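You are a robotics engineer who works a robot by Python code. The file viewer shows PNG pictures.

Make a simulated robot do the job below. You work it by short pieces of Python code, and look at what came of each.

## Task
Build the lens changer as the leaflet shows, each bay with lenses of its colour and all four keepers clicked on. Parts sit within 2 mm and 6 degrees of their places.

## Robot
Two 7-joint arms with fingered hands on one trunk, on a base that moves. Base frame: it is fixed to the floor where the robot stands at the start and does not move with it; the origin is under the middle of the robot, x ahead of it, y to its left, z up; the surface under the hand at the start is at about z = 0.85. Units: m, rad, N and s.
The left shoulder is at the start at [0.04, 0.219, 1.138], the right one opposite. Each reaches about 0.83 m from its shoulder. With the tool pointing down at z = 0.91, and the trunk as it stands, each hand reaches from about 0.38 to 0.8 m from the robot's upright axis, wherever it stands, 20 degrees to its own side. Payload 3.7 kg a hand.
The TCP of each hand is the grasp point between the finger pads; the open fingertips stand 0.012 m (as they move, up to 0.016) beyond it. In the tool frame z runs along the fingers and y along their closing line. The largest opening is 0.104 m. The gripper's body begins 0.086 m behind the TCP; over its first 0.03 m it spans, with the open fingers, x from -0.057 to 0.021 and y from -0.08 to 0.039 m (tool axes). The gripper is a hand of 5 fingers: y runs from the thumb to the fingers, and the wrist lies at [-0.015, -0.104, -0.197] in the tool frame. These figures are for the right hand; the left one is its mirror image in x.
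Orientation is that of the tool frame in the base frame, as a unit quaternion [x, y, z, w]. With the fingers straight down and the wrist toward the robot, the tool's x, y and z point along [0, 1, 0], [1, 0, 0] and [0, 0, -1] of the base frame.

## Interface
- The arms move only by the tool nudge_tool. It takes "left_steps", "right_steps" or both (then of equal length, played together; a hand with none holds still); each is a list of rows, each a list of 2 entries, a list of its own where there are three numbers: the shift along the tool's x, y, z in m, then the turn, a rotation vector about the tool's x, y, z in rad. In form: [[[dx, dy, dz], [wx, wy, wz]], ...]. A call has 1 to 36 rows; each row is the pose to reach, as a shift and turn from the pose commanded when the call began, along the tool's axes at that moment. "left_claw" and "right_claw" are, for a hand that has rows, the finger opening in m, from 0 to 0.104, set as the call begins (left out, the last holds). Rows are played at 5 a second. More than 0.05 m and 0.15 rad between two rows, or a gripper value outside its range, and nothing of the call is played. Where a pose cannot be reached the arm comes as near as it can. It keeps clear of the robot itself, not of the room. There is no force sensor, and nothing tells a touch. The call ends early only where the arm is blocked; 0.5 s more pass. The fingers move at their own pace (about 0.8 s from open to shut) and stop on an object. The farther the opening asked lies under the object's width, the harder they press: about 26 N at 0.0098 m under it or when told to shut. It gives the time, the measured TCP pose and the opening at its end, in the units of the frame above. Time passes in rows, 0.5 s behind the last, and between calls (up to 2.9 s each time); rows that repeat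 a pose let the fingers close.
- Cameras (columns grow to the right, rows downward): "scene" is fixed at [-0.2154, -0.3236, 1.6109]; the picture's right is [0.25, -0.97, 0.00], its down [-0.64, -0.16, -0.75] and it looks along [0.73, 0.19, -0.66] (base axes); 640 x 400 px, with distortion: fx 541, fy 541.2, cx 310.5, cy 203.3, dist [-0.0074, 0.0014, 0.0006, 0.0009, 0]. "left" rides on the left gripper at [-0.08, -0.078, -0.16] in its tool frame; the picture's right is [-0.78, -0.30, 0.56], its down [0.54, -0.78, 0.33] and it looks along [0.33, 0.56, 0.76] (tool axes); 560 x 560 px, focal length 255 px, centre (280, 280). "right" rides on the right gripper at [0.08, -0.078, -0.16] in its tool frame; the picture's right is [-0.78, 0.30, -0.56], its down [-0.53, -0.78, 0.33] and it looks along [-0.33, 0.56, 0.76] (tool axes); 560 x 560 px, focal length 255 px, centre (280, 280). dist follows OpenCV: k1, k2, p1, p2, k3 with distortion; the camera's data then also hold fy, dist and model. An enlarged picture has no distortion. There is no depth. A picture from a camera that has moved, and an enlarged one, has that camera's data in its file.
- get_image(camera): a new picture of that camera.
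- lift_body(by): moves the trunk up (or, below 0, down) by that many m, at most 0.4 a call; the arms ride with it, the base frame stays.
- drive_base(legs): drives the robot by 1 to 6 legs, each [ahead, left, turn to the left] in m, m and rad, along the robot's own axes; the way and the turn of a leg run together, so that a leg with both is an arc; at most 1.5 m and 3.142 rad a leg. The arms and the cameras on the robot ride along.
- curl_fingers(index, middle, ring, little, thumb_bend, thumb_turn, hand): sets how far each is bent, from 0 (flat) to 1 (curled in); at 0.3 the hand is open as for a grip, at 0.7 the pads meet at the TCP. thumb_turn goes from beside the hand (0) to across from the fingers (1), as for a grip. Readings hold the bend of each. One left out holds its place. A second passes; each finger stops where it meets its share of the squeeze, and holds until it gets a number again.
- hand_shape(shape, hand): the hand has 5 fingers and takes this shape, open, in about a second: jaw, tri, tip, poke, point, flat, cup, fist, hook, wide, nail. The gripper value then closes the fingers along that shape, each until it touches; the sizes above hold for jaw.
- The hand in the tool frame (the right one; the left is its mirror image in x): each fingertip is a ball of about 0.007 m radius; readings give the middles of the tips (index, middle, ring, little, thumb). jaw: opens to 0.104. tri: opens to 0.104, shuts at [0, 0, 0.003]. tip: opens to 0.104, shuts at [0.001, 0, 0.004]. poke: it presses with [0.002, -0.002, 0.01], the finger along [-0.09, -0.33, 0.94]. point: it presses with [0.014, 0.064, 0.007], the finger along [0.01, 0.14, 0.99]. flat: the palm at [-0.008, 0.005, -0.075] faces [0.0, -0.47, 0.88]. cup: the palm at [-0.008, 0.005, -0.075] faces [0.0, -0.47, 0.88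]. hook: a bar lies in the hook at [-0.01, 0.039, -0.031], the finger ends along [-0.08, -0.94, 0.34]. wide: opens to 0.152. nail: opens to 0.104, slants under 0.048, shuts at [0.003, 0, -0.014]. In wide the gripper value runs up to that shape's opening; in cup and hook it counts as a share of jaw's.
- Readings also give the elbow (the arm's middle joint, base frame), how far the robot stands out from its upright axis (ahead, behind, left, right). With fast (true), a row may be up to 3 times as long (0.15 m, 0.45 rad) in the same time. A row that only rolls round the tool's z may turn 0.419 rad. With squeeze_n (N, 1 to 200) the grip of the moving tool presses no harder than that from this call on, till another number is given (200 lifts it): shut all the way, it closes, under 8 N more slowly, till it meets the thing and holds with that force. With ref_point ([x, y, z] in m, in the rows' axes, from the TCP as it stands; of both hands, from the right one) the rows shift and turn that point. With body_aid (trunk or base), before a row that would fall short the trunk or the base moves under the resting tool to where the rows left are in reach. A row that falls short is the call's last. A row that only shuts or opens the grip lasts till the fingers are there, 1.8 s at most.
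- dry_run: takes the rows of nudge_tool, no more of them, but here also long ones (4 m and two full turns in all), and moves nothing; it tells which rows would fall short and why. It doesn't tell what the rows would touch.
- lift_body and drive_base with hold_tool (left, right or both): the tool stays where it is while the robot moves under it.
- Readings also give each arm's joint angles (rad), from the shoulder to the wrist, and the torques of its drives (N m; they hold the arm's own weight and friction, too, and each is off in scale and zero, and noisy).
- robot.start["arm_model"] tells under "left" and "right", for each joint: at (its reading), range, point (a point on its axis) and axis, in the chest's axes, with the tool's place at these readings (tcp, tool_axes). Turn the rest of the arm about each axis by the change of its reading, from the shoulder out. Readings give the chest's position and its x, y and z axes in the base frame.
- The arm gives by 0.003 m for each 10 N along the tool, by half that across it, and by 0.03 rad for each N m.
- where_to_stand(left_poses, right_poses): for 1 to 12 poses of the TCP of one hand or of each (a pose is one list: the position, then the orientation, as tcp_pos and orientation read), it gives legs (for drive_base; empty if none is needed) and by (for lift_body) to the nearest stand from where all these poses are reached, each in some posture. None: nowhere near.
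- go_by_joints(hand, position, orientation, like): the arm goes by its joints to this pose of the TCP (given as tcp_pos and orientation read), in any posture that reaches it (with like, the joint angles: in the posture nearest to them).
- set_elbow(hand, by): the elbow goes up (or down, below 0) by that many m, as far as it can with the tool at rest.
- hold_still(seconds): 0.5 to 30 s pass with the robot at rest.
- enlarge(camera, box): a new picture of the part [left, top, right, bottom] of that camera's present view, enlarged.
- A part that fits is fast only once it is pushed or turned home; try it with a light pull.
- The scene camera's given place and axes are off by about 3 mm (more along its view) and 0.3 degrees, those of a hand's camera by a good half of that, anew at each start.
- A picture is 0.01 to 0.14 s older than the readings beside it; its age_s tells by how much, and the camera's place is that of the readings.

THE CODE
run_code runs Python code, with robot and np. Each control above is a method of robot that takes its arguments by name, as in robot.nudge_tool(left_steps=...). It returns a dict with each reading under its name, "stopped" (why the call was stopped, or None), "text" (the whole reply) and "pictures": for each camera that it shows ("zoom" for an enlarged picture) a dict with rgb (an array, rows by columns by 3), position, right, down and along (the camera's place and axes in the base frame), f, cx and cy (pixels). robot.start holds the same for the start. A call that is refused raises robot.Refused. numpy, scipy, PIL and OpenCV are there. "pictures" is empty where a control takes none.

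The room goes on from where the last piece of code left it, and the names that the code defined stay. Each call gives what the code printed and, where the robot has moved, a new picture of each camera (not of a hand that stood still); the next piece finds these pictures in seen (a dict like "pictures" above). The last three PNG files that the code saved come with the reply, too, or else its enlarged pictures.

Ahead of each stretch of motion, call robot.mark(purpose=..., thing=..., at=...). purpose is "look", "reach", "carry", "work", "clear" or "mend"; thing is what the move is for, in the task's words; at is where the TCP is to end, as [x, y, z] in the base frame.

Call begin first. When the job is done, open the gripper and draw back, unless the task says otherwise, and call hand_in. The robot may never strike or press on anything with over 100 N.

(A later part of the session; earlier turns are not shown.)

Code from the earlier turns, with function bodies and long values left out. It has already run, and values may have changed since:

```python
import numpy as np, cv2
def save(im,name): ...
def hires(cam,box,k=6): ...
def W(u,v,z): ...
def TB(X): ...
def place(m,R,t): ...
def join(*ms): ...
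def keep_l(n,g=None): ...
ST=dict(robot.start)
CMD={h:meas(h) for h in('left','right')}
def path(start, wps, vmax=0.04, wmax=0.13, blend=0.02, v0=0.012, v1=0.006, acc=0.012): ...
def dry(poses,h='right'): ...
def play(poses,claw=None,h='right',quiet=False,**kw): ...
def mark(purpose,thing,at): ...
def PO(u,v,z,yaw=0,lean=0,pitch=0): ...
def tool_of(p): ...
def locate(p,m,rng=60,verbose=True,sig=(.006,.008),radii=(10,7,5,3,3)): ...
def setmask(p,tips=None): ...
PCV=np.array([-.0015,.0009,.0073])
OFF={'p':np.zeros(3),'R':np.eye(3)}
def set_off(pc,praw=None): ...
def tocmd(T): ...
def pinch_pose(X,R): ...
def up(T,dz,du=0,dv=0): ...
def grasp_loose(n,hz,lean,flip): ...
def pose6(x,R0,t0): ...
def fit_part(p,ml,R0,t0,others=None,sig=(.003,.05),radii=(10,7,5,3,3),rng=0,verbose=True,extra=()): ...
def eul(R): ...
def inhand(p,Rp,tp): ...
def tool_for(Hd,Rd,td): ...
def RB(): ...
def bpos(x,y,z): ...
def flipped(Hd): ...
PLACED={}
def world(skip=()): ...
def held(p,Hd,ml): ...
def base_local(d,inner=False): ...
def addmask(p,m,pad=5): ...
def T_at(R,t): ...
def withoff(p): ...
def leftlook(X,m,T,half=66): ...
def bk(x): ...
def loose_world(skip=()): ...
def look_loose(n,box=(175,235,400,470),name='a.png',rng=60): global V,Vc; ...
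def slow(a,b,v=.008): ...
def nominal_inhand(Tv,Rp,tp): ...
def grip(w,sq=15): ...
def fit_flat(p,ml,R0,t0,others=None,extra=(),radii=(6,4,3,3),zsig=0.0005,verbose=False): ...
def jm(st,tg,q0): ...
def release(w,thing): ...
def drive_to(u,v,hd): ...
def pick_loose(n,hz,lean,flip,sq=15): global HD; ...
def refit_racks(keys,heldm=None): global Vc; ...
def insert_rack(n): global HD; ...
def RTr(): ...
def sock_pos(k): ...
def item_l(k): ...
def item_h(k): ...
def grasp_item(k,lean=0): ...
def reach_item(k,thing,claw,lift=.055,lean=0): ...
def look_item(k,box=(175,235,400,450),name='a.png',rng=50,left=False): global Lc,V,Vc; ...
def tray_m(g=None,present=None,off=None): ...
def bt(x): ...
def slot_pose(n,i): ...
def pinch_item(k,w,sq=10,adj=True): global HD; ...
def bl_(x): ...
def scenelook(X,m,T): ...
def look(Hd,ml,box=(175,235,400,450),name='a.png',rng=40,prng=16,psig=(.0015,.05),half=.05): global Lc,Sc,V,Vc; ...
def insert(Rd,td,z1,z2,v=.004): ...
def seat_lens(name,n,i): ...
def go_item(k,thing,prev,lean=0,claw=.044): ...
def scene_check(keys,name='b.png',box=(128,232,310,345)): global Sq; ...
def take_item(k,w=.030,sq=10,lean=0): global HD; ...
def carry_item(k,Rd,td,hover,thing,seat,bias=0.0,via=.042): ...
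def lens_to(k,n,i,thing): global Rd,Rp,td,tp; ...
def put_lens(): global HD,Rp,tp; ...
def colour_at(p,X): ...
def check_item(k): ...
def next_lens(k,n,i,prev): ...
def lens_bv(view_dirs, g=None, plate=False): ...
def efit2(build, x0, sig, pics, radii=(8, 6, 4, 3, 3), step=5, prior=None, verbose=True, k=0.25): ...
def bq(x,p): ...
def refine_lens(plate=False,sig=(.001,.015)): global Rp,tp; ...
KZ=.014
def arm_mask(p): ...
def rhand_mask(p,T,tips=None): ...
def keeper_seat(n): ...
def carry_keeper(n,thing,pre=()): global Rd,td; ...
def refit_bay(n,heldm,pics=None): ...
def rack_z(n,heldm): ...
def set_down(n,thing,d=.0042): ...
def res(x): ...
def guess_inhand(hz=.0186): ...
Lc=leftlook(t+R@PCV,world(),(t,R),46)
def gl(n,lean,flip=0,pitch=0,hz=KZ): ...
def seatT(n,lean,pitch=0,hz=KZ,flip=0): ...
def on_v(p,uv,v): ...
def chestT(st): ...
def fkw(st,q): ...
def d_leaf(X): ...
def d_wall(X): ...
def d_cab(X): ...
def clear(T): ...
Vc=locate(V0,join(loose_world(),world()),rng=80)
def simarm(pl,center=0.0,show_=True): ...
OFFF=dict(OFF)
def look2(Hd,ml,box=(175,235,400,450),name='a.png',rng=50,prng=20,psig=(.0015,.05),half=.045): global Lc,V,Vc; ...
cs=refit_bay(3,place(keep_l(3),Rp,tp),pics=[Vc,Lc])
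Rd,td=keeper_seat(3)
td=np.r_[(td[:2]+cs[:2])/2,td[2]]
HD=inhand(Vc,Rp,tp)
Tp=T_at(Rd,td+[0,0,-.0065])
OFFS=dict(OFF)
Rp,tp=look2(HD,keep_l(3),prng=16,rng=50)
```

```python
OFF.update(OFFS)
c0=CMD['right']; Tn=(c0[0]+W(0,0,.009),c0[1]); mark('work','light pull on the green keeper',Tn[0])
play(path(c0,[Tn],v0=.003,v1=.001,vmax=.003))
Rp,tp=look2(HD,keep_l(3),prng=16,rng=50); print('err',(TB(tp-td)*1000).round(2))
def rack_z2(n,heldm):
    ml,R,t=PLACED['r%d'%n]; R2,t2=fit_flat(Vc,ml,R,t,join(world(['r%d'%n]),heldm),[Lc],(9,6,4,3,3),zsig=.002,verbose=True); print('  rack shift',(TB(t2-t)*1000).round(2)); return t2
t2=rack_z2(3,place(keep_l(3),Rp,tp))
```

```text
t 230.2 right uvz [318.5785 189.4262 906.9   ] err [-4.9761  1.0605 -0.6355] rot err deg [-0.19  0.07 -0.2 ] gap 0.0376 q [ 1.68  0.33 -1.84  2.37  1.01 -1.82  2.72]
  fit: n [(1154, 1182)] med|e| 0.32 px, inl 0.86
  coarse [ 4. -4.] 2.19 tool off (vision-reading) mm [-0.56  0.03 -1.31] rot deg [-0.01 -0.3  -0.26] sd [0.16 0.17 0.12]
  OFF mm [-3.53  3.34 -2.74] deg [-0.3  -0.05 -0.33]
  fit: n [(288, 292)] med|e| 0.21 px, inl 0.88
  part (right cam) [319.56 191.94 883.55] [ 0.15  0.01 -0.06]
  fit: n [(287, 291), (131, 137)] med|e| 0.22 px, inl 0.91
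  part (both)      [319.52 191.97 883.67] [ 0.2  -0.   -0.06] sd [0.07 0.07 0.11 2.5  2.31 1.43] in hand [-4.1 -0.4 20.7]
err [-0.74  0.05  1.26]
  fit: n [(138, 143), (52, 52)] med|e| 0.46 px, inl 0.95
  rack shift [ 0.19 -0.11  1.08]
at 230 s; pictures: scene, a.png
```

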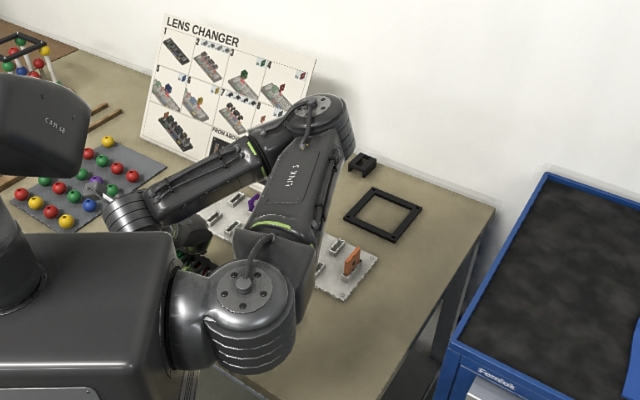

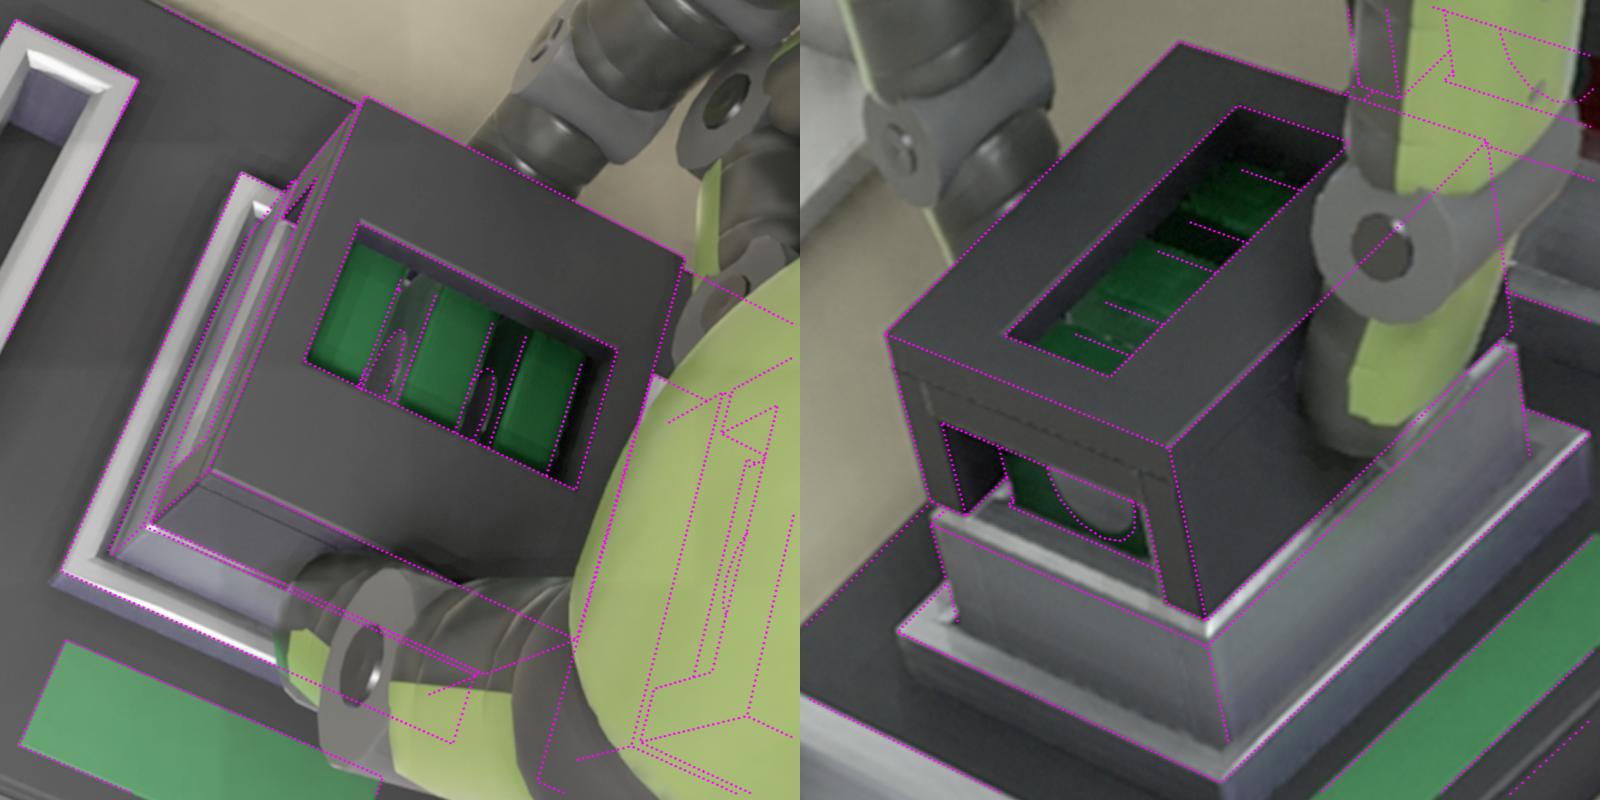

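```python
set_down(3,'keeper on the green bay',.0029)
Rk,tk=PLACED['k3'][1:]
V=setmask(hires('right',(175,235,400,450))); V0=withoff(V)
Vc=locate(V0,world(),rng=30); set_off(Vc,V); OFFB2=dict(OFF)
t,R=tool_of(Vc)
Lc=leftlook(t+R@PCV,world(),(t,R),46)
Rp,tp,sd=fit_part(Vc,keep_l(3),Rk,tk,others=world(['k3']),extra=[Lc],radii=(8,6,4,3,3)); print((TB(tp)*1000).round(2),eul(Rp))
t2=rack_z2(3,place(keep_l(3),Rp,tp)); PLACED['k3']=(keep_l(3),Rp,tp)
OFF['p']=W(-.001,.001,-.002); OFF['R']=OFFF['R']
LN4=22
Tg=tocmd(gl('k4',LN4)); Th=up(Tg,.03); c0=CMD['right']
pl=path(c0,[up(c0,.035),PO(.47,.11,.965,35,5),up(Th,.035,-.11,-.015),Th],blend=.03,v0=.006,v1=.005)
simarm(pl); dry(pl)
```

```text
fit: n [(1406, 1438)] med|e| 0.46 px, inl 0.88
  coarse [-4.  2.] 2.07 tool off (vision-reading) mm [ 0.3  -0.08  1.99] rot deg [ 0.16  0.13 -0.1 ] sd [0.11 0.11 0.07]
  OFF mm [-3.24  3.26 -0.75] deg [-0.05  0.34 -0.32]
  fit: n [(358, 365), (149, 155)] med|e| 0.28 px, inl 0.90
[320.16 191.96 882.33] [0.09 0.21 0.15]
  fit: n [(158, 165), (48, 48)] med|e| 0.33 px, inl 0.89
  rack shift [ 0.09 -0.05 -0.09]
[0.324 0.188 0.916] [ 1.7   0.36 -1.82  2.38  1.02 -1.81  2.69] 0.0 elbow [ 0.458 -0.027  1.175] cab 0.335 [(226, 1), (450, 2), (402, 11)]
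[0.331 0.184 0.936] [ 1.75  0.4  -1.79  2.39  1.07 -1.8   2.61] 0.0 elbow [ 0.46  -0.042  1.19 ] cab 0.334 [(228, 1), (443, 2), (402, 11)]
[0.355 0.172 0.945] [ 1.8   0.52 -1.8   2.41  1.06 -1.72  2.41] 0.0 elbow [ 0.466 -0.08   1.201] cab 0.315 [(210, 0), (420, 2), (396, 15)]
[0.382 0.157 0.95 ] [ 1.84  0.65 -1.83  2.41  1.03 -1.63  2.17] 0.0 elbow [ 0.468 -0.123  1.207] cab 0.293 [(190, 0), (395, 2), (382, 16)]
[0.41  0.142 0.955] [ 1.88  0.77 -1.86  2.39  1.01 -1.53  1.92] 0.0 elbow [ 0.465 -0.162  1.209] cab 0.274 [(170, 0), (370, 7), (367, 16)]
[0.437 0.128 0.959] [ 1.91  0.88 -1.89  2.36  1.02 -1.43  1.67] 0.0 elbow [ 0.459 -0.197  1.209] cab 0.259 [(151, 0), (340, 7), (356, 17)]
[0.464 0.114 0.963] [ 1.94  0.97 -1.92  2.31  1.03 -1.34  1.42] 0.0 elbow [ 0.451 -0.225  1.206] cab 0.248 [(134, 0), (311, 7), (345, 17)]
[0.491 0.105 0.962] [ 1.94  1.04 -1.94  2.26  1.03 -1.24  1.2 ] 0.0 elbow [ 0.444 -0.246  1.2  ] cab 0.238 [(115, 0), (285, 7), (332, 17)]
[0.517 0.098 0.958] [ 1.94  1.1  -1.96  2.2   1.02 -1.12  0.99] 0.0 elbow [ 0.438 -0.262  1.193] cab 0.228 [(96, 0), (260, 7), (318, 17)]
[0.543 0.091 0.953] [ 1.94  1.15 -1.99  2.12  1.05 -1.    0.76] 0.0 elbow [ 0.433 -0.274  1.188] cab 0.222 [(79, 0), (236, 7), (304, 17)]
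[0.569 0.085 0.949] [ 1.93  1.17 -2.01  2.04  1.11 -0.89  0.52] 0.0 elbow [ 0.429 -0.282  1.184] cab 0.218 [(65, 0), (213, 7), (290, 17)]
[0.595 0.078 0.945] [ 1.93  1.19 -2.03  1.94  1.22 -0.79  0.26] 0.0 elbow [ 0.427 -0.286  1.181] cab 0.215 [(55, 1), (191, 7), (277, 17)]
[0.621 0.072 0.941] [ 1.92  1.19 -2.04  1.83  1.37 -0.7  -0.05] 0.0 elbow [ 0.428 -0.285  1.18 ] cab 0.214 [(50, 1), (169, 7), (264, 17)]
[0.648 0.065 0.937] [ 1.89  1.17 -2.04  1.71  1.57 -0.65 -0.39] 0.0 elbow [ 0.43  -0.281  1.178] cab 0.212 [(49, 2), (147, 9), (251, 17)]
[0.682 0.062 0.929] [ 1.82  1.13 -2.    1.53  1.8  -0.64 -0.74] 0.0 elbow [ 0.439 -0.267  1.173] cab 0.208 [(50, 2), (114, 9), (241, 17)]
[0.719 0.066 0.918] [ 1.74  1.04 -1.95  1.32  1.96 -0.65 -0.95] 0.0 elbow [ 0.452 -0.24   1.164] cab 0.204 [(58, 3), (77, 9), (239, 17)]
[0.75  0.07  0.908] [ 1.65  0.95 -1.89  1.12  2.08 -0.68 -1.11] 0.0 elbow [ 0.462 -0.213  1.153] cab 0.201 [(70, 4), (46, 9), (238, 17)]
[0.77  0.073 0.901] [ 1.6   0.88 -1.84  0.96  2.15 -0.72 -1.22] 0.0 elbow [ 0.467 -0.191  1.143] cab 0.202 [(77, 5), (26, 9), (238, 17)]
[0.78  0.074 0.898] [ 1.57  0.84 -1.82  0.87  2.18 -0.75 -1.28] 0.0 elbow [ 0.47  -0.179  1.137] cab 0.204 [(81, 5), (16, 9), (238, 17)]
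19 rows; every row is in reach
right fingertips at the last pose, as now bent (base frame): [[0.771, -0.158, 0.894], [0.746, -0.191, 0.945], [0.756, -0.197, 0.959], [0.763, -0.202, 0.97], [0.744, -0.225, 0.895]]
at 232 s; pictures: scene, right, 1224_zoom.png, 1225_zoom.png, 1227_zoom.png
```

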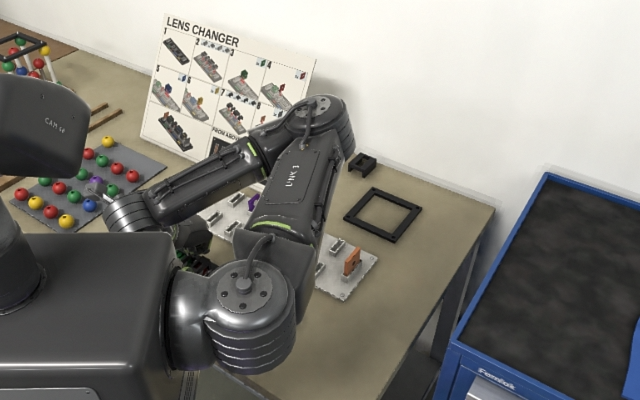

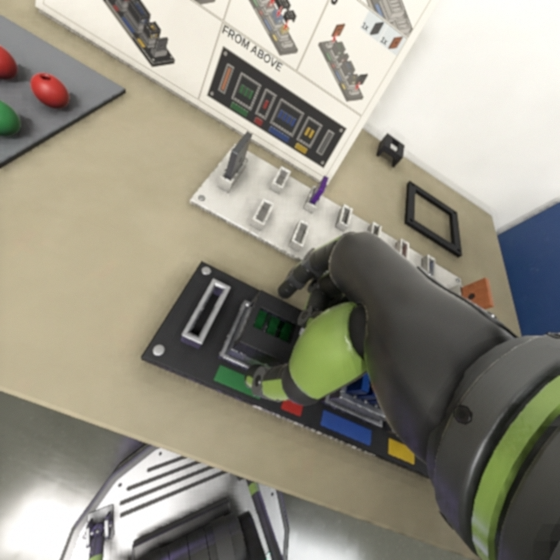

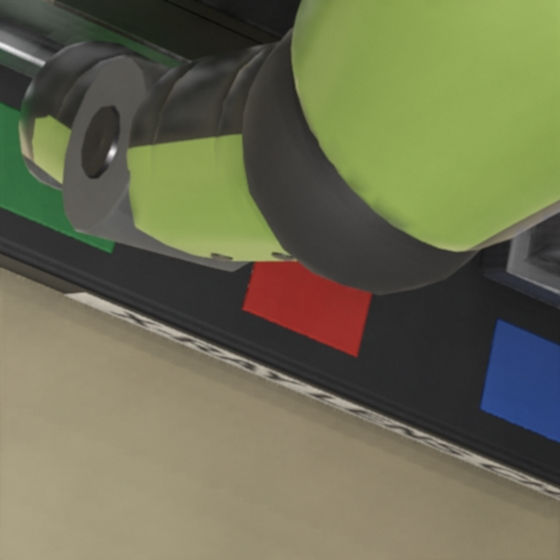

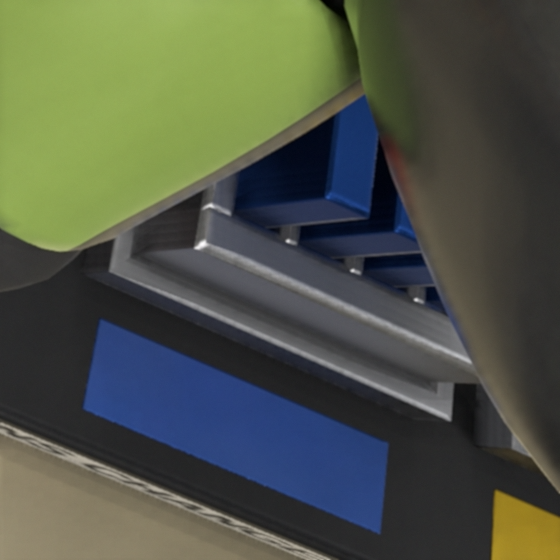

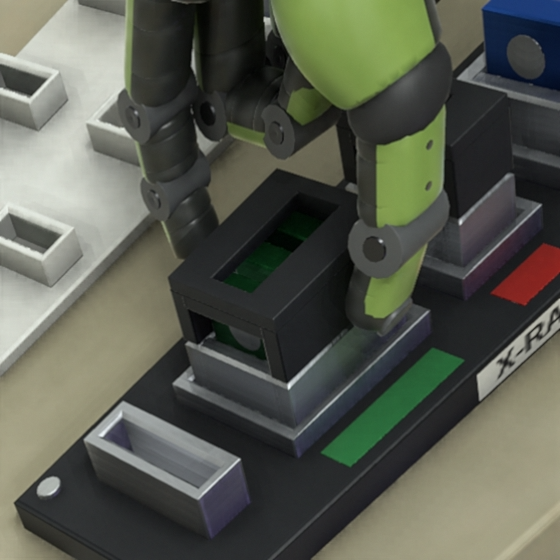

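```python
mark('reach','keeper for the blue bay',Tg[0])
play(pl); print('elbow',TB(np.array(ST['right_elbow'])))
look_loose('k4',box=(130,200,400,500))
Sx=hires('scene',[300,100,420,220]); save(Sx['rgb'],'b.png')
```

```text
t 237.1 right uvz [777.0996  74.1129 898.3   ] err [-3.2333 -0.1489  0.0123] rot err deg [0.06 0.35 0.2 ] gap 0.0575 q [ 1.54  0.87 -1.75  0.92  2.1  -0.76 -1.22]
elbow [ 0.4689 -0.19    1.1343]
  fit: n [(487, 489)] med|e| 0.23 px, inl 0.93
  coarse [14. -8.] 1.86 tool off (vision-reading) mm [-0.58 -1.24 -1.65] rot deg [-0.18 -0.4  -0.3 ] sd [0.17 0.28 0.33]
  OFF mm [-1.58 -0.24 -3.65] deg [-0.21 -0.11 -0.13]
  fit: n [(468, 469)] med|e| 0.32 px, inl 0.92
   k4 was [783.5  76.   87.7] now [783.5  76.   87.8]
  pinch [782.9  74.8 888.4]
at 237 s; pictures: scene, right, a.png, b.png
```

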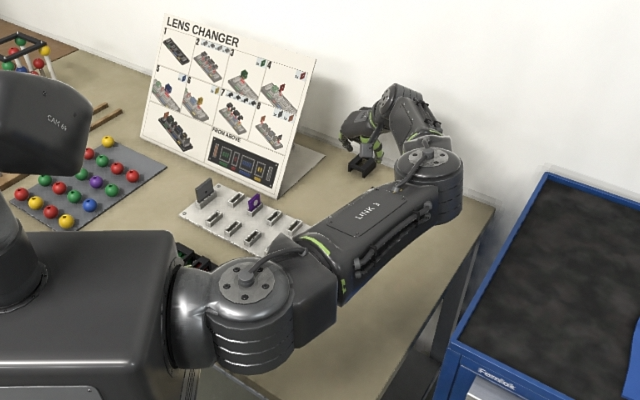

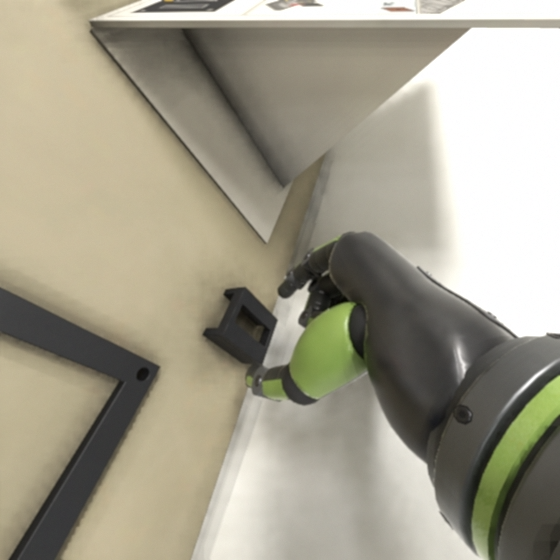

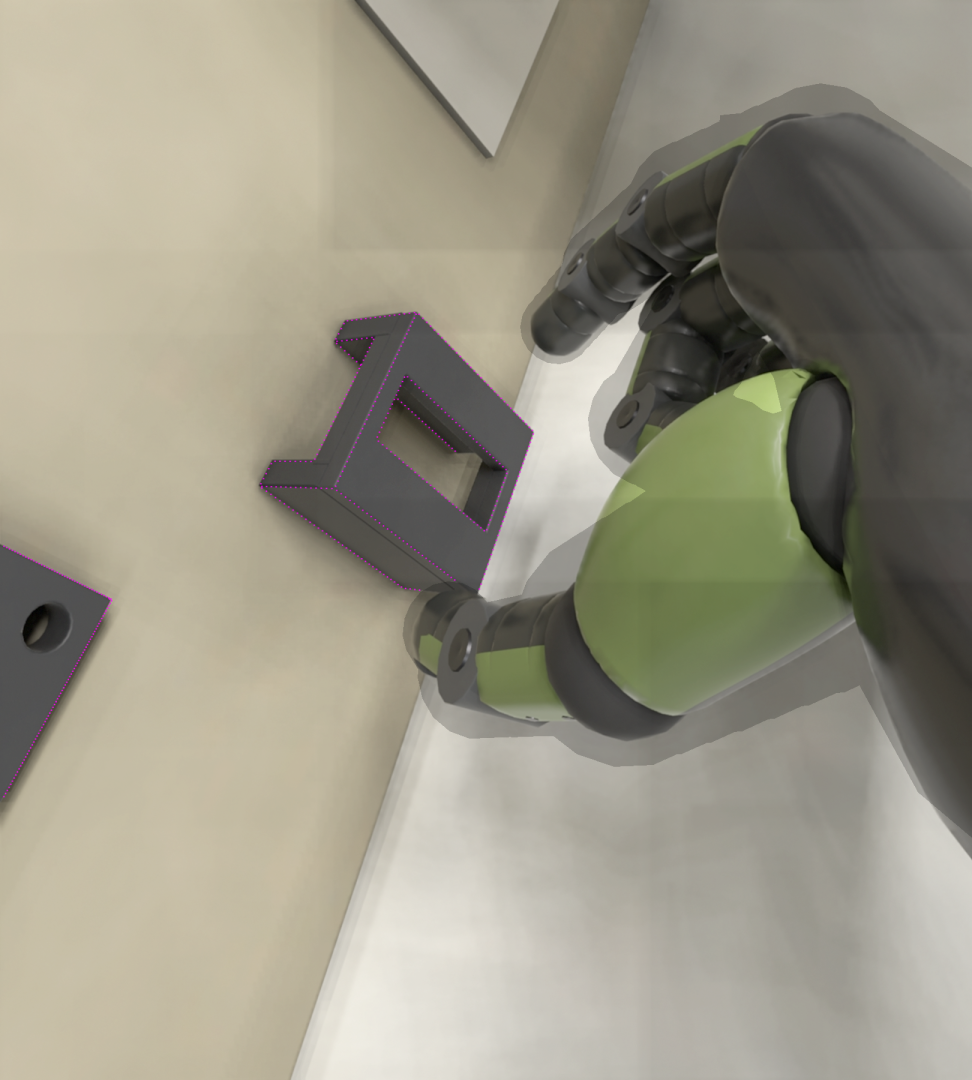

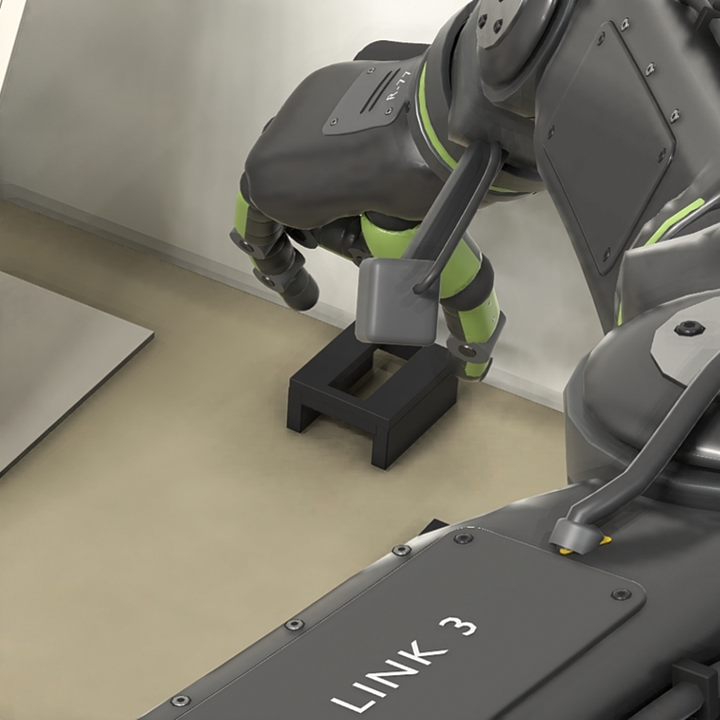

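```python
pick_loose('k4',KZ,LN4,0,sq=13)
c0=CMD['right']
Rd,td=keeper_seat(4); OFF['p']=W(-.0028,.0022,-.001); OFF['R']=OFFB2['R']
Th=T_at(Rd,td+[0,0,.024])
pl=path(c0,[up(c0,.028,-.004,0),up(c0,.07,-.11,-.015),PO(.47,.07,.965,35,LN4),up(Th,.028,.01,0),Th],blend=.022,v0=.006,v1=.004)
simarm(pl); dry(pl)
```

```text
t 238.1 right uvz [775.8587  76.113  868.3   ] err [-5.0729  0.6276 -1.6417] rot err deg [-0.07  0.2   0.19] gap 0.0575 q [ 1.5   0.84 -1.78  0.89  2.15 -0.7  -1.28]
gap 0.0393 [0.0, 0.025, 0.0036] [-0.0006, -0.0281, 0.0031]
[0.779 0.075 0.881] [ 1.51  0.84 -1.77  0.87  2.16 -0.73 -1.28] 0.0 elbow [ 0.472 -0.18   1.128] cab 0.195 [(85, 5), (17, 9), (232, 17)]
[0.768 0.074 0.899] [ 1.58  0.89 -1.81  0.99  2.11 -0.72 -1.19] 0.0 elbow [ 0.469 -0.196  1.141] cab 0.198 [(75, 5), (28, 9), (238, 17)]
[0.738 0.07  0.913] [ 1.67  0.99 -1.89  1.21  2.   -0.67 -1.02] 0.0 elbow [ 0.461 -0.226  1.157] cab 0.201 [(64, 3), (58, 9), (240, 17)]
[0.702 0.065 0.927] [ 1.77  1.08 -1.96  1.42  1.87 -0.65 -0.84] 0.0 elbow [ 0.449 -0.255  1.17 ] cab 0.207 [(52, 2), (94, 9), (243, 17)]
[0.666 0.061 0.94 ] [ 1.88  1.16 -2.04  1.63  1.7  -0.65 -0.6 ] 0.0 elbow [ 0.436 -0.278  1.18 ] cab 0.214 [(50, 2), (130, 9), (248, 17)]
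[0.637 0.062 0.944] [ 1.96  1.18 -2.1   1.8   1.4  -0.67 -0.18] 0.0 elbow [ 0.429 -0.287  1.187] cab 0.221 [(55, 2), (159, 9), (258, 17)]
[0.61  0.063 0.948] [ 1.99  1.19 -2.11  1.95  1.17 -0.77  0.18] 0.0 elbow [ 0.427 -0.291  1.19 ] cab 0.224 [(61, 1), (184, 7), (270, 17)]
[0.583 0.065 0.951] [ 2.    1.18 -2.1   2.07  1.02 -0.91  0.46] 0.0 elbow [ 0.428 -0.288  1.193] cab 0.227 [(72, 1), (209, 7), (283, 17)]
[0.556 0.066 0.954] [ 2.01  1.14 -2.09  2.18  0.93 -1.07  0.71] 0.0 elbow [ 0.433 -0.278  1.198] cab 0.232 [(87, 1), (234, 7), (297, 17)]
[0.528 0.067 0.958] [ 2.01  1.08 -2.07  2.26  0.9  -1.24  0.93] 0.0 elbow [ 0.44  -0.262  1.205] cab 0.241 [(104, 1), (260, 7), (312, 17)]
[0.501 0.069 0.961] [ 2.01  1.   -2.05  2.33  0.92 -1.4   1.14] 0.0 elbow [ 0.448 -0.238  1.215] cab 0.254 [(122, 0), (286, 7), (321, 13)]
[0.474 0.07  0.964] [ 2.    0.9  -2.01  2.37  0.98 -1.55  1.34] 0.0 elbow [ 0.455 -0.209  1.224] cab 0.27 [(142, 1), (313, 7), (327, 13)]
[0.446 0.073 0.963] [ 1.98  0.78 -1.98  2.4   1.06 -1.69  1.56] 0.0 elbow [ 0.461 -0.172  1.232] cab 0.29 [(161, 1), (341, 7), (333, 9)]
[0.418 0.077 0.961] [ 1.95  0.66 -1.94  2.4   1.17 -1.81  1.78] 0.0 elbow [ 0.464 -0.132  1.235] cab 0.311 [(180, 1), (368, 2), (336, 9)]
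[0.389 0.082 0.959] [ 1.92  0.54 -1.89  2.38  1.3  -1.9   2.  ] 0.0 elbow [ 0.463 -0.093  1.234] cab 0.332 [(201, 1), (392, 2), (338, 9)]
[0.361 0.086 0.957] [ 1.88  0.43 -1.85  2.36  1.43 -1.97  2.21] 0.0 elbow [ 0.458 -0.057  1.23 ] cab 0.352 [(221, 1), (417, 2), (342, 9)]
[0.336 0.089 0.952] [ 1.88  0.33 -1.85  2.33  1.55 -1.98  2.38] 0.0 elbow [ 0.449 -0.027  1.232] cab 0.374 [(238, 1), (438, 2), (346, 9)]
[0.325 0.09  0.936] [ 1.84  0.28 -1.87  2.32  1.55 -1.97  2.47] 0.0 elbow [ 0.446 -0.01   1.221] cab 0.377 [(241, 1), (449, 2), (347, 9)]
[0.322 0.09  0.927] [ 1.82  0.26 -1.89  2.32  1.53 -1.96  2.49] 0.0 elbow [ 0.445 -0.005  1.215] cab 0.377 [(240, 1), (453, 2), (347, 9)]
19 rows; every row is in reach
right fingertips at the last pose, as now bent (base frame): [[0.353, -0.031, 0.924], [0.33, -0.009, 0.979], [0.323, -0.02, 0.993], [0.319, -0.027, 1.002], [0.303, -0.013, 0.925]]
at 240 s; pictures: scene, right
```

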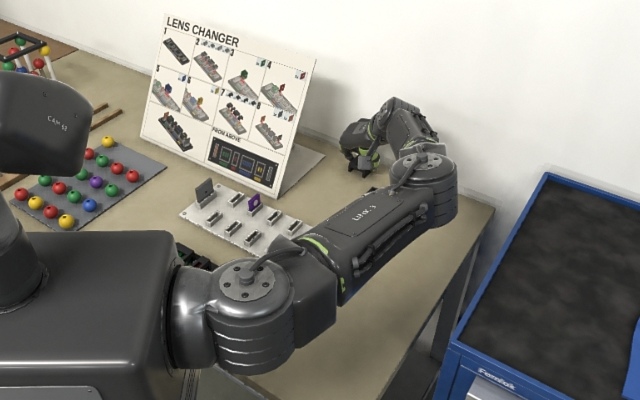

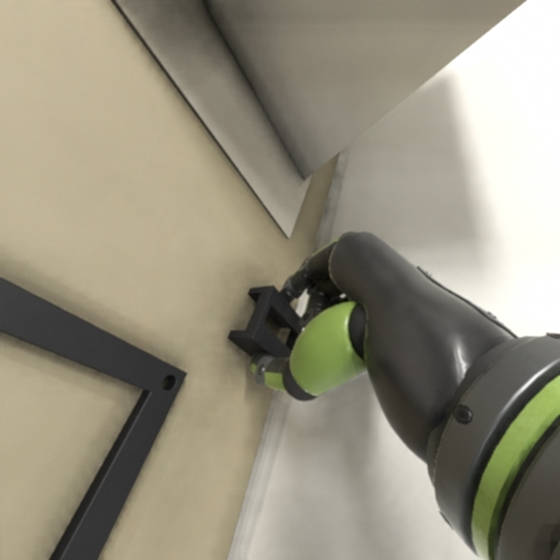

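```python
mark('carry','keeper onto the blue bay',T_at(Rd,td)[0])
play(pl); print('elbow',TB(np.array(ST['right_elbow'])),ST['right_fingertips'][0],ST['right_fingertips'][4])
Rp,tp=look2(HD,keep_l(4),box=(150,220,400,470)); print('err',(TB(tp-td)*1000).round(2))
```

```text
t 244.7 right uvz [318.6808  89.9241 928.5   ] err [-2.9673  0.2408  1.042 ] rot err deg [-0.22  0.35 -0.08] gap 0.0392 q [ 2.06  0.17 -2.05  2.32  1.65 -1.71  2.48]
elbow [0.413  0.0097 1.2771] [0.0, 0.025, 0.0036] [0.0006, -0.0279, 0.0024]
  fit: n [(1748, 1855)] med|e| 0.63 px, inl 0.86
  coarse [16.  6.] 1.77 tool off (vision-reading) mm [-0.36  1.96 -0.71] rot deg [ 0.02 -0.02 -0.21] sd [0.09 0.07 0.09]
  OFF mm [-3.16  4.16 -1.71] deg [-0.25  0.3  -0.12]
  fit: n [(346, 355)] med|e| 0.46 px, inl 0.82
  part (right cam) [318.23  90.72 905.91] [ 1.17  0.51 -0.63]
  fit: n [(343, 353), (167, 170)] med|e| 0.48 px, inl 0.85
  part (both)      [318.14  90.72 906.02] [ 1.04  0.51 -0.75] sd [0.07 0.15 0.13 1.91 1.57 1.63] in hand [ 4.6 -0.4 19.4]
err [-1.6   2.97 23.77]
at 245 s; pictures: scene, right, a.png
```

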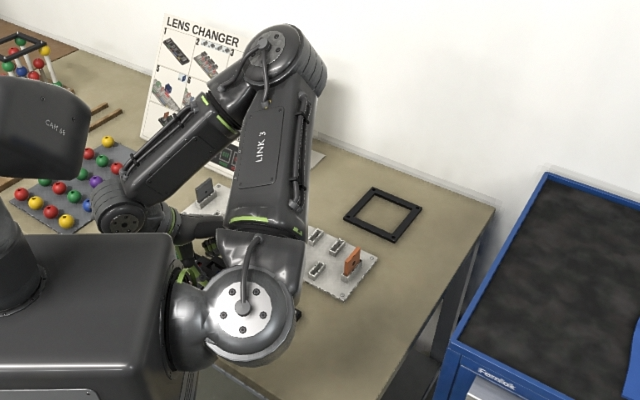

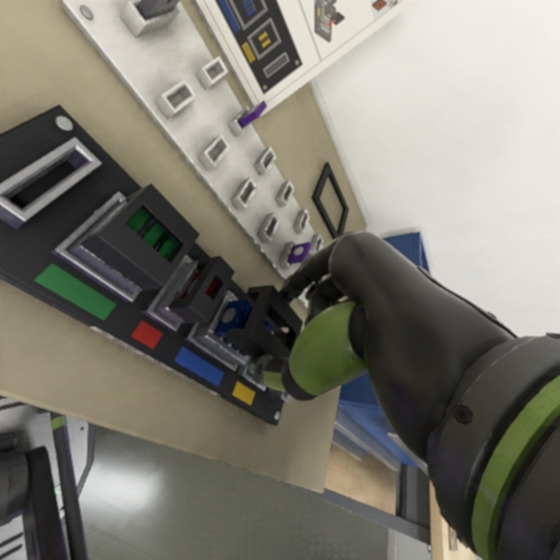

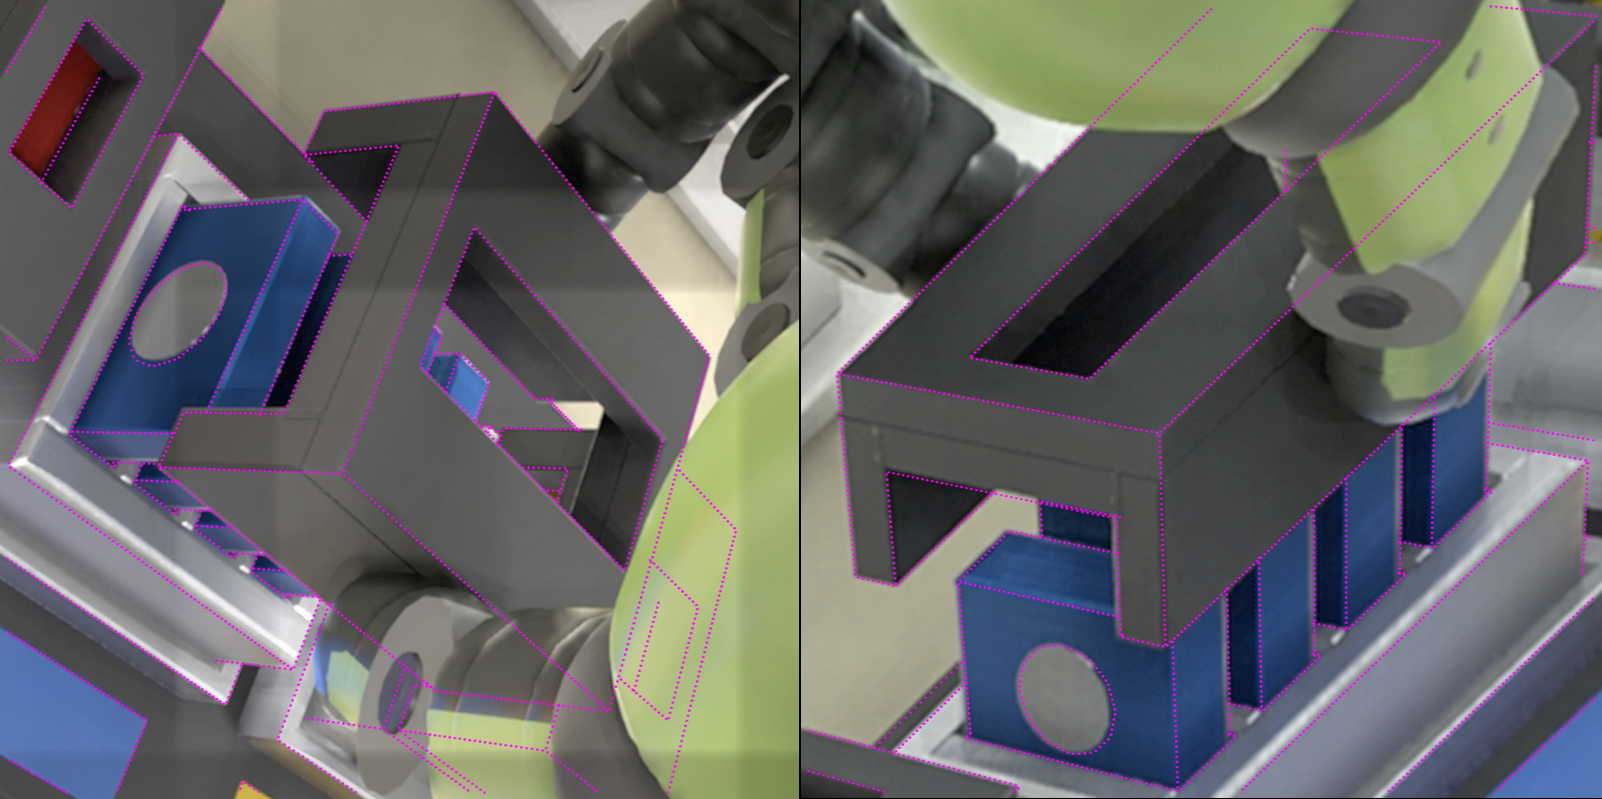

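```python
HD=inhand(Vc,Rp,tp)
cs=refit_bay(4,place(keep_l(4),Rp,tp),pics=[Vc,Lc])
Rd,td=keeper_seat(4); td=np.r_[(td[:2]+cs[:2])/2,td[2]]; print(TB(td)*1000,eul(Rd))
play(path(CMD['right'],[T_at(Rd,td+[0,0,.0198])],v0=.003,v1=.002,vmax=.004))
Rp,tp=look2(HD,keep_l(4),box=(150,220,400,470),prng=12,rng=30); print('err',(TB(tp-td)*1000).round(2))
```

```text
fit: n [(179, 196), (96, 97)] med|e| 0.45 px, inl 0.86
   r4 [319.93  87.65 859.62] -0.33
    b0 top [319.72  71.19 899.75] [-0.17 -0.06 -0.36]
    b1 top [320.08  82.29 899.7 ] [-0.16  0.16 -0.12]
    b2 top [320.11  93.09 899.84] [ 0.2   0.04 -0.49]
    b3 top [319.87 104.66 899.81] [-0.38 -0.3  -0.43]
   stack centre - rack centre [-0.14  0.27]
[319.8619  87.7899 882.2658] [ 0.    0.   -0.33]
t 245.5 right uvz [319.9885  87.7355 924.6   ] err [-3.1821  0.6225  1.1587] rot err deg [-0.07  0.29 -0.  ] gap 0.0388 q [ 2.05  0.16 -2.06  2.32  1.64 -1.72  2.48]
  fit: n [(1769, 1830)] med|e| 0.57 px, inl 0.86
  coarse [4. 4.] 2.07 tool off (vision-reading) mm [ 0.33  0.61 -0.08] rot deg [ 0.08  0.02 -0.22] sd [0.09 0.06 0.08]
  OFF mm [-2.83  4.76 -1.79] deg [-0.04  0.27 -0.06]
  fit: n [(335, 355)] med|e| 0.40 px, inl 0.84
  part (right cam) [319.99  88.7  902.23] [ 0.25  0.17 -0.14]
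  fit: n [(334, 354), (160, 164)] med|e| 0.41 px, inl 0.87
  part (both)      [320.09  88.53 902.11] [ 0.21  0.13 -0.14] sd [0.07 0.15 0.13 1.9  1.54 1.67] in hand [ 4.6 -0.5 19.3]
err [ 0.23  0.74 19.84]
at 245 s; pictures: scene, right, a.png
```

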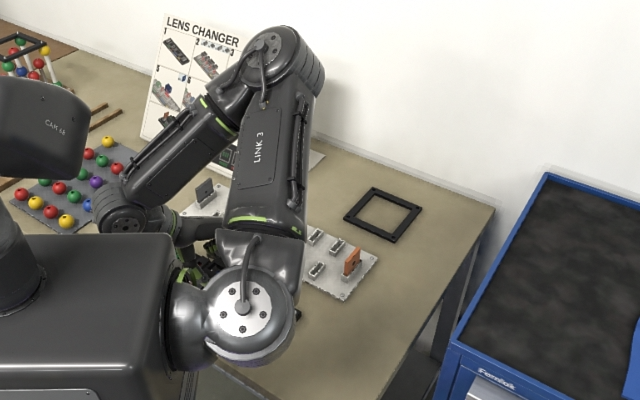

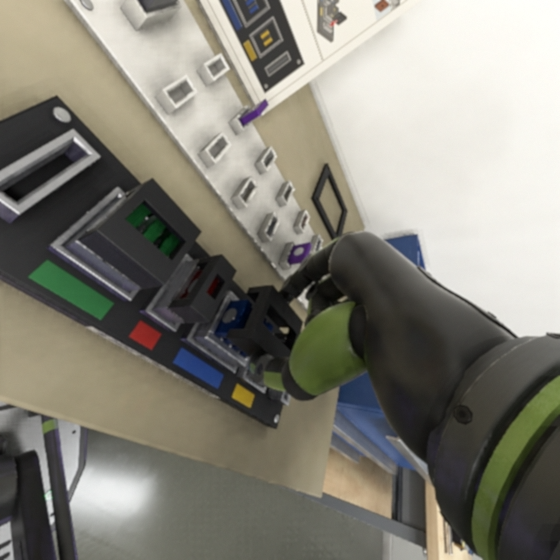

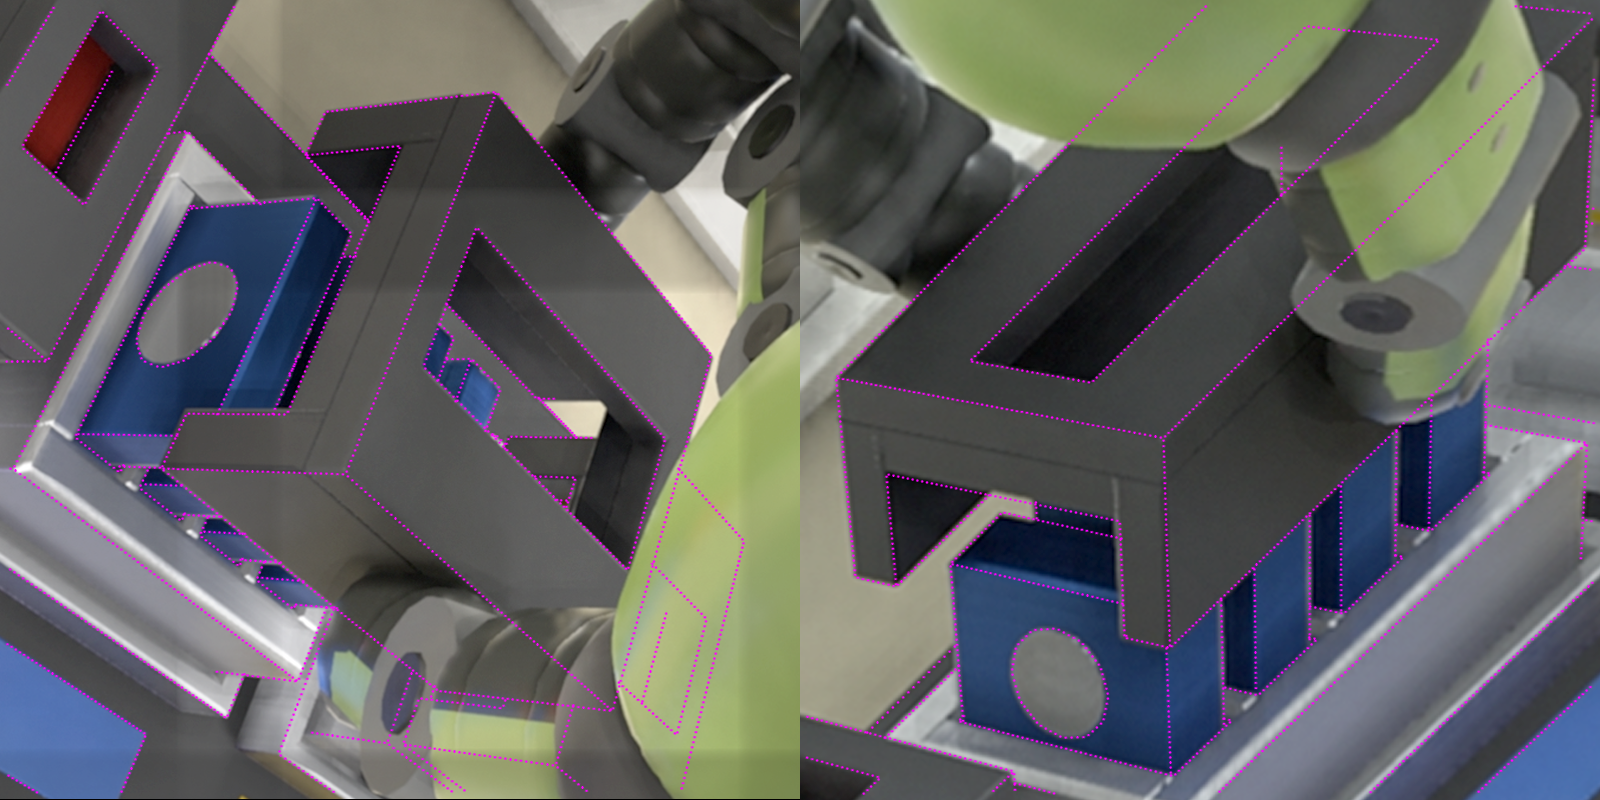

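```python
HD=inhand(Vc,Rp,tp)
insert(Rd,td,.0186,.0035)
Rp,tp=look2(HD,keep_l(4),box=(150,220,400,470),prng=12,rng=30); print('err',(TB(tp-td)*1000).round(2), ST['right_joint torques'])
```

```text
t 247.0 right uvz [319.7727  87.4467 907.3   ] err [-3.1405  0.9993  0.2131] rot err deg [-0.02  0.29 -0.31] gap 0.0387 q [ 2.    0.14 -2.1   2.31  1.6  -1.7   2.52]
  fit: n [(1690, 1756)] med|e| 0.66 px, inl 0.82
  coarse [ 6. -4.] 2.23 tool off (vision-reading) mm [-0.41 -0.39 -1.08] rot deg [ 0.05  0.02 -0.2 ] sd [0.08 0.06 0.07]
  OFF mm [-3.25  4.38 -2.87] deg [ 0.06  0.38 -0.41]
  fit: n [(293, 319)] med|e| 0.45 px, inl 0.81
  part (right cam) [319.27  87.26 885.09] [1.35 0.45 0.06]
  fit: n [(292, 319), (135, 139)] med|e| 0.41 px, inl 0.86
  part (both)      [319.28  87.25 885.09] [1.35 0.42 0.07] sd [0.07 0.15 0.13 2.07 1.91 1.77] in hand [ 4.2 -0.6 19. ]
err [-0.58 -0.54  2.82] [16.56, 0.47, 5.3, -0.45, 0.15, -0.93, -0.16]
at 247 s; pictures: scene, right, a.png
```

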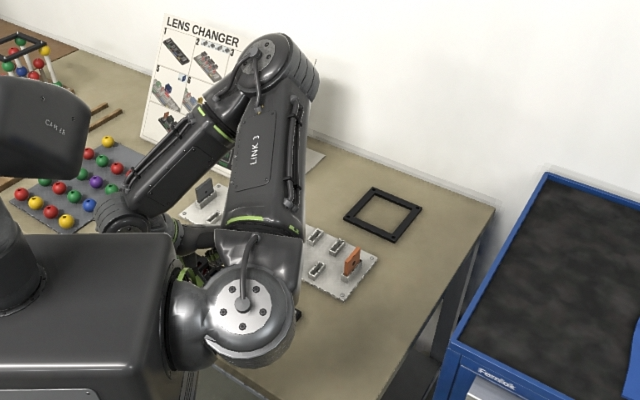

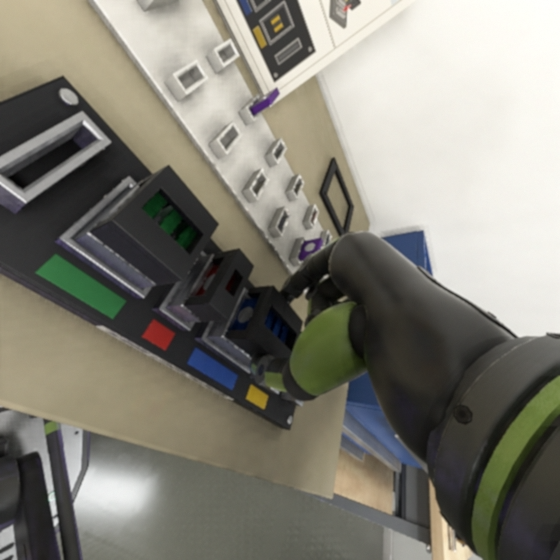

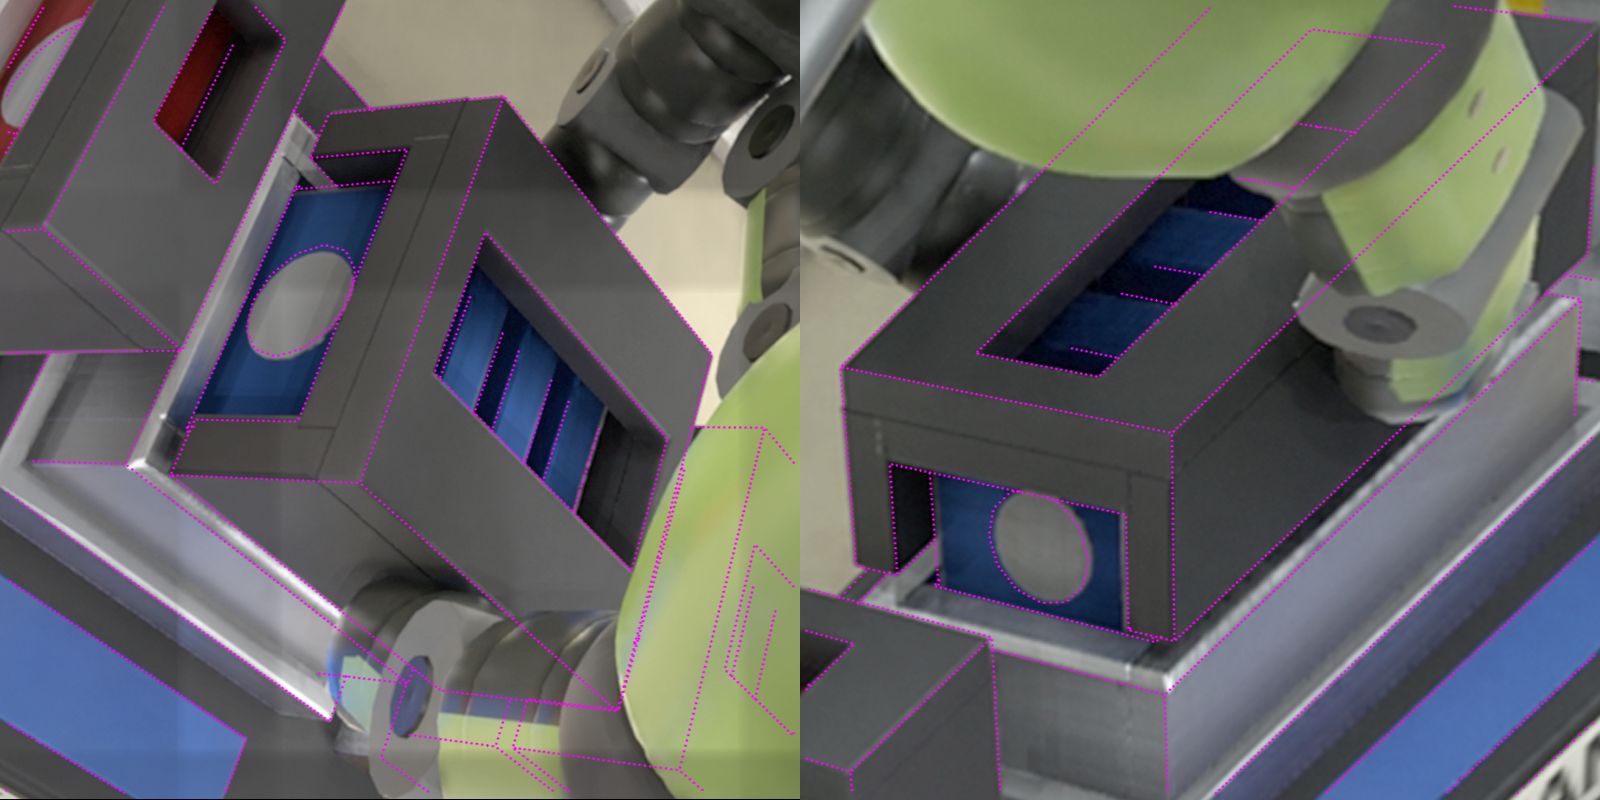

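```python
HD=inhand(Vc,Rp,tp)
Tp=T_at(Rd,td+[0,0,-.0065]); mark('work','press the keeper home on the blue bay',Tp[0])
T1=T_at(Rd,td+[0,0,.0024])
play([T1]+path(T1,[T_at(Rd,td+[0,0,.0005]),Tp],v0=.001,v1=.001,vmax=.0025))
print(ST['right_fingertips'][0],ST['right_fingertips'][4],ST['right_finger_gap'],ST['right_joint torques'])
OFFS=dict(OFF)
Rp,tp=look2(HD,keep_l(4),box=(150,220,400,470),prng=16,rng=50); print('err',(TB(tp-td)*1000).round(2))
```

```text
t 248.7 right uvz [320.052   89.3498 903.1   ] err [-3.3248  1.9174  5.421 ] rot err deg [-0.    0.08  0.14] gap 0.039 q [ 1.99  0.11 -2.11  2.28  1.6  -1.72  2.51]
[0.0, 0.025, 0.0036] [-0.0022, -0.0274, 0.0023] 0.039 [11.57, 0.5, 3.73, -0.63, 0.03, 0.5, -0.12]
  fit: n [(1770, 1965)] med|e| 0.67 px, inl 0.79
  coarse [-20.  -4.] 1.43 tool off (vision-reading) mm [-0.11  0.68  4.56] rot deg [ 0.05 -0.03 -0.17] sd [0.07 0.06 0.07]
  OFF mm [-3.36  5.06  1.69] deg [-0.04  0.02 -0.07]
  fit: n [(249, 292)] med|e| 0.54 px, inl 0.80
  part (right cam) [319.75  88.09 881.96] [1.4  0.15 0.77]
  fit: n [(249, 292), (121, 126)] med|e| 0.42 px, inl 0.85
  part (both)      [319.73  87.81 881.97] [0.88 0.22 0.59] sd [0.08 0.16 0.14 2.83 2.09 2.06] in hand [ 3.  -0.7 17.8]
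err [-0.13  0.02 -0.3 ]
at 249 s; pictures: scene, right, a.png
```

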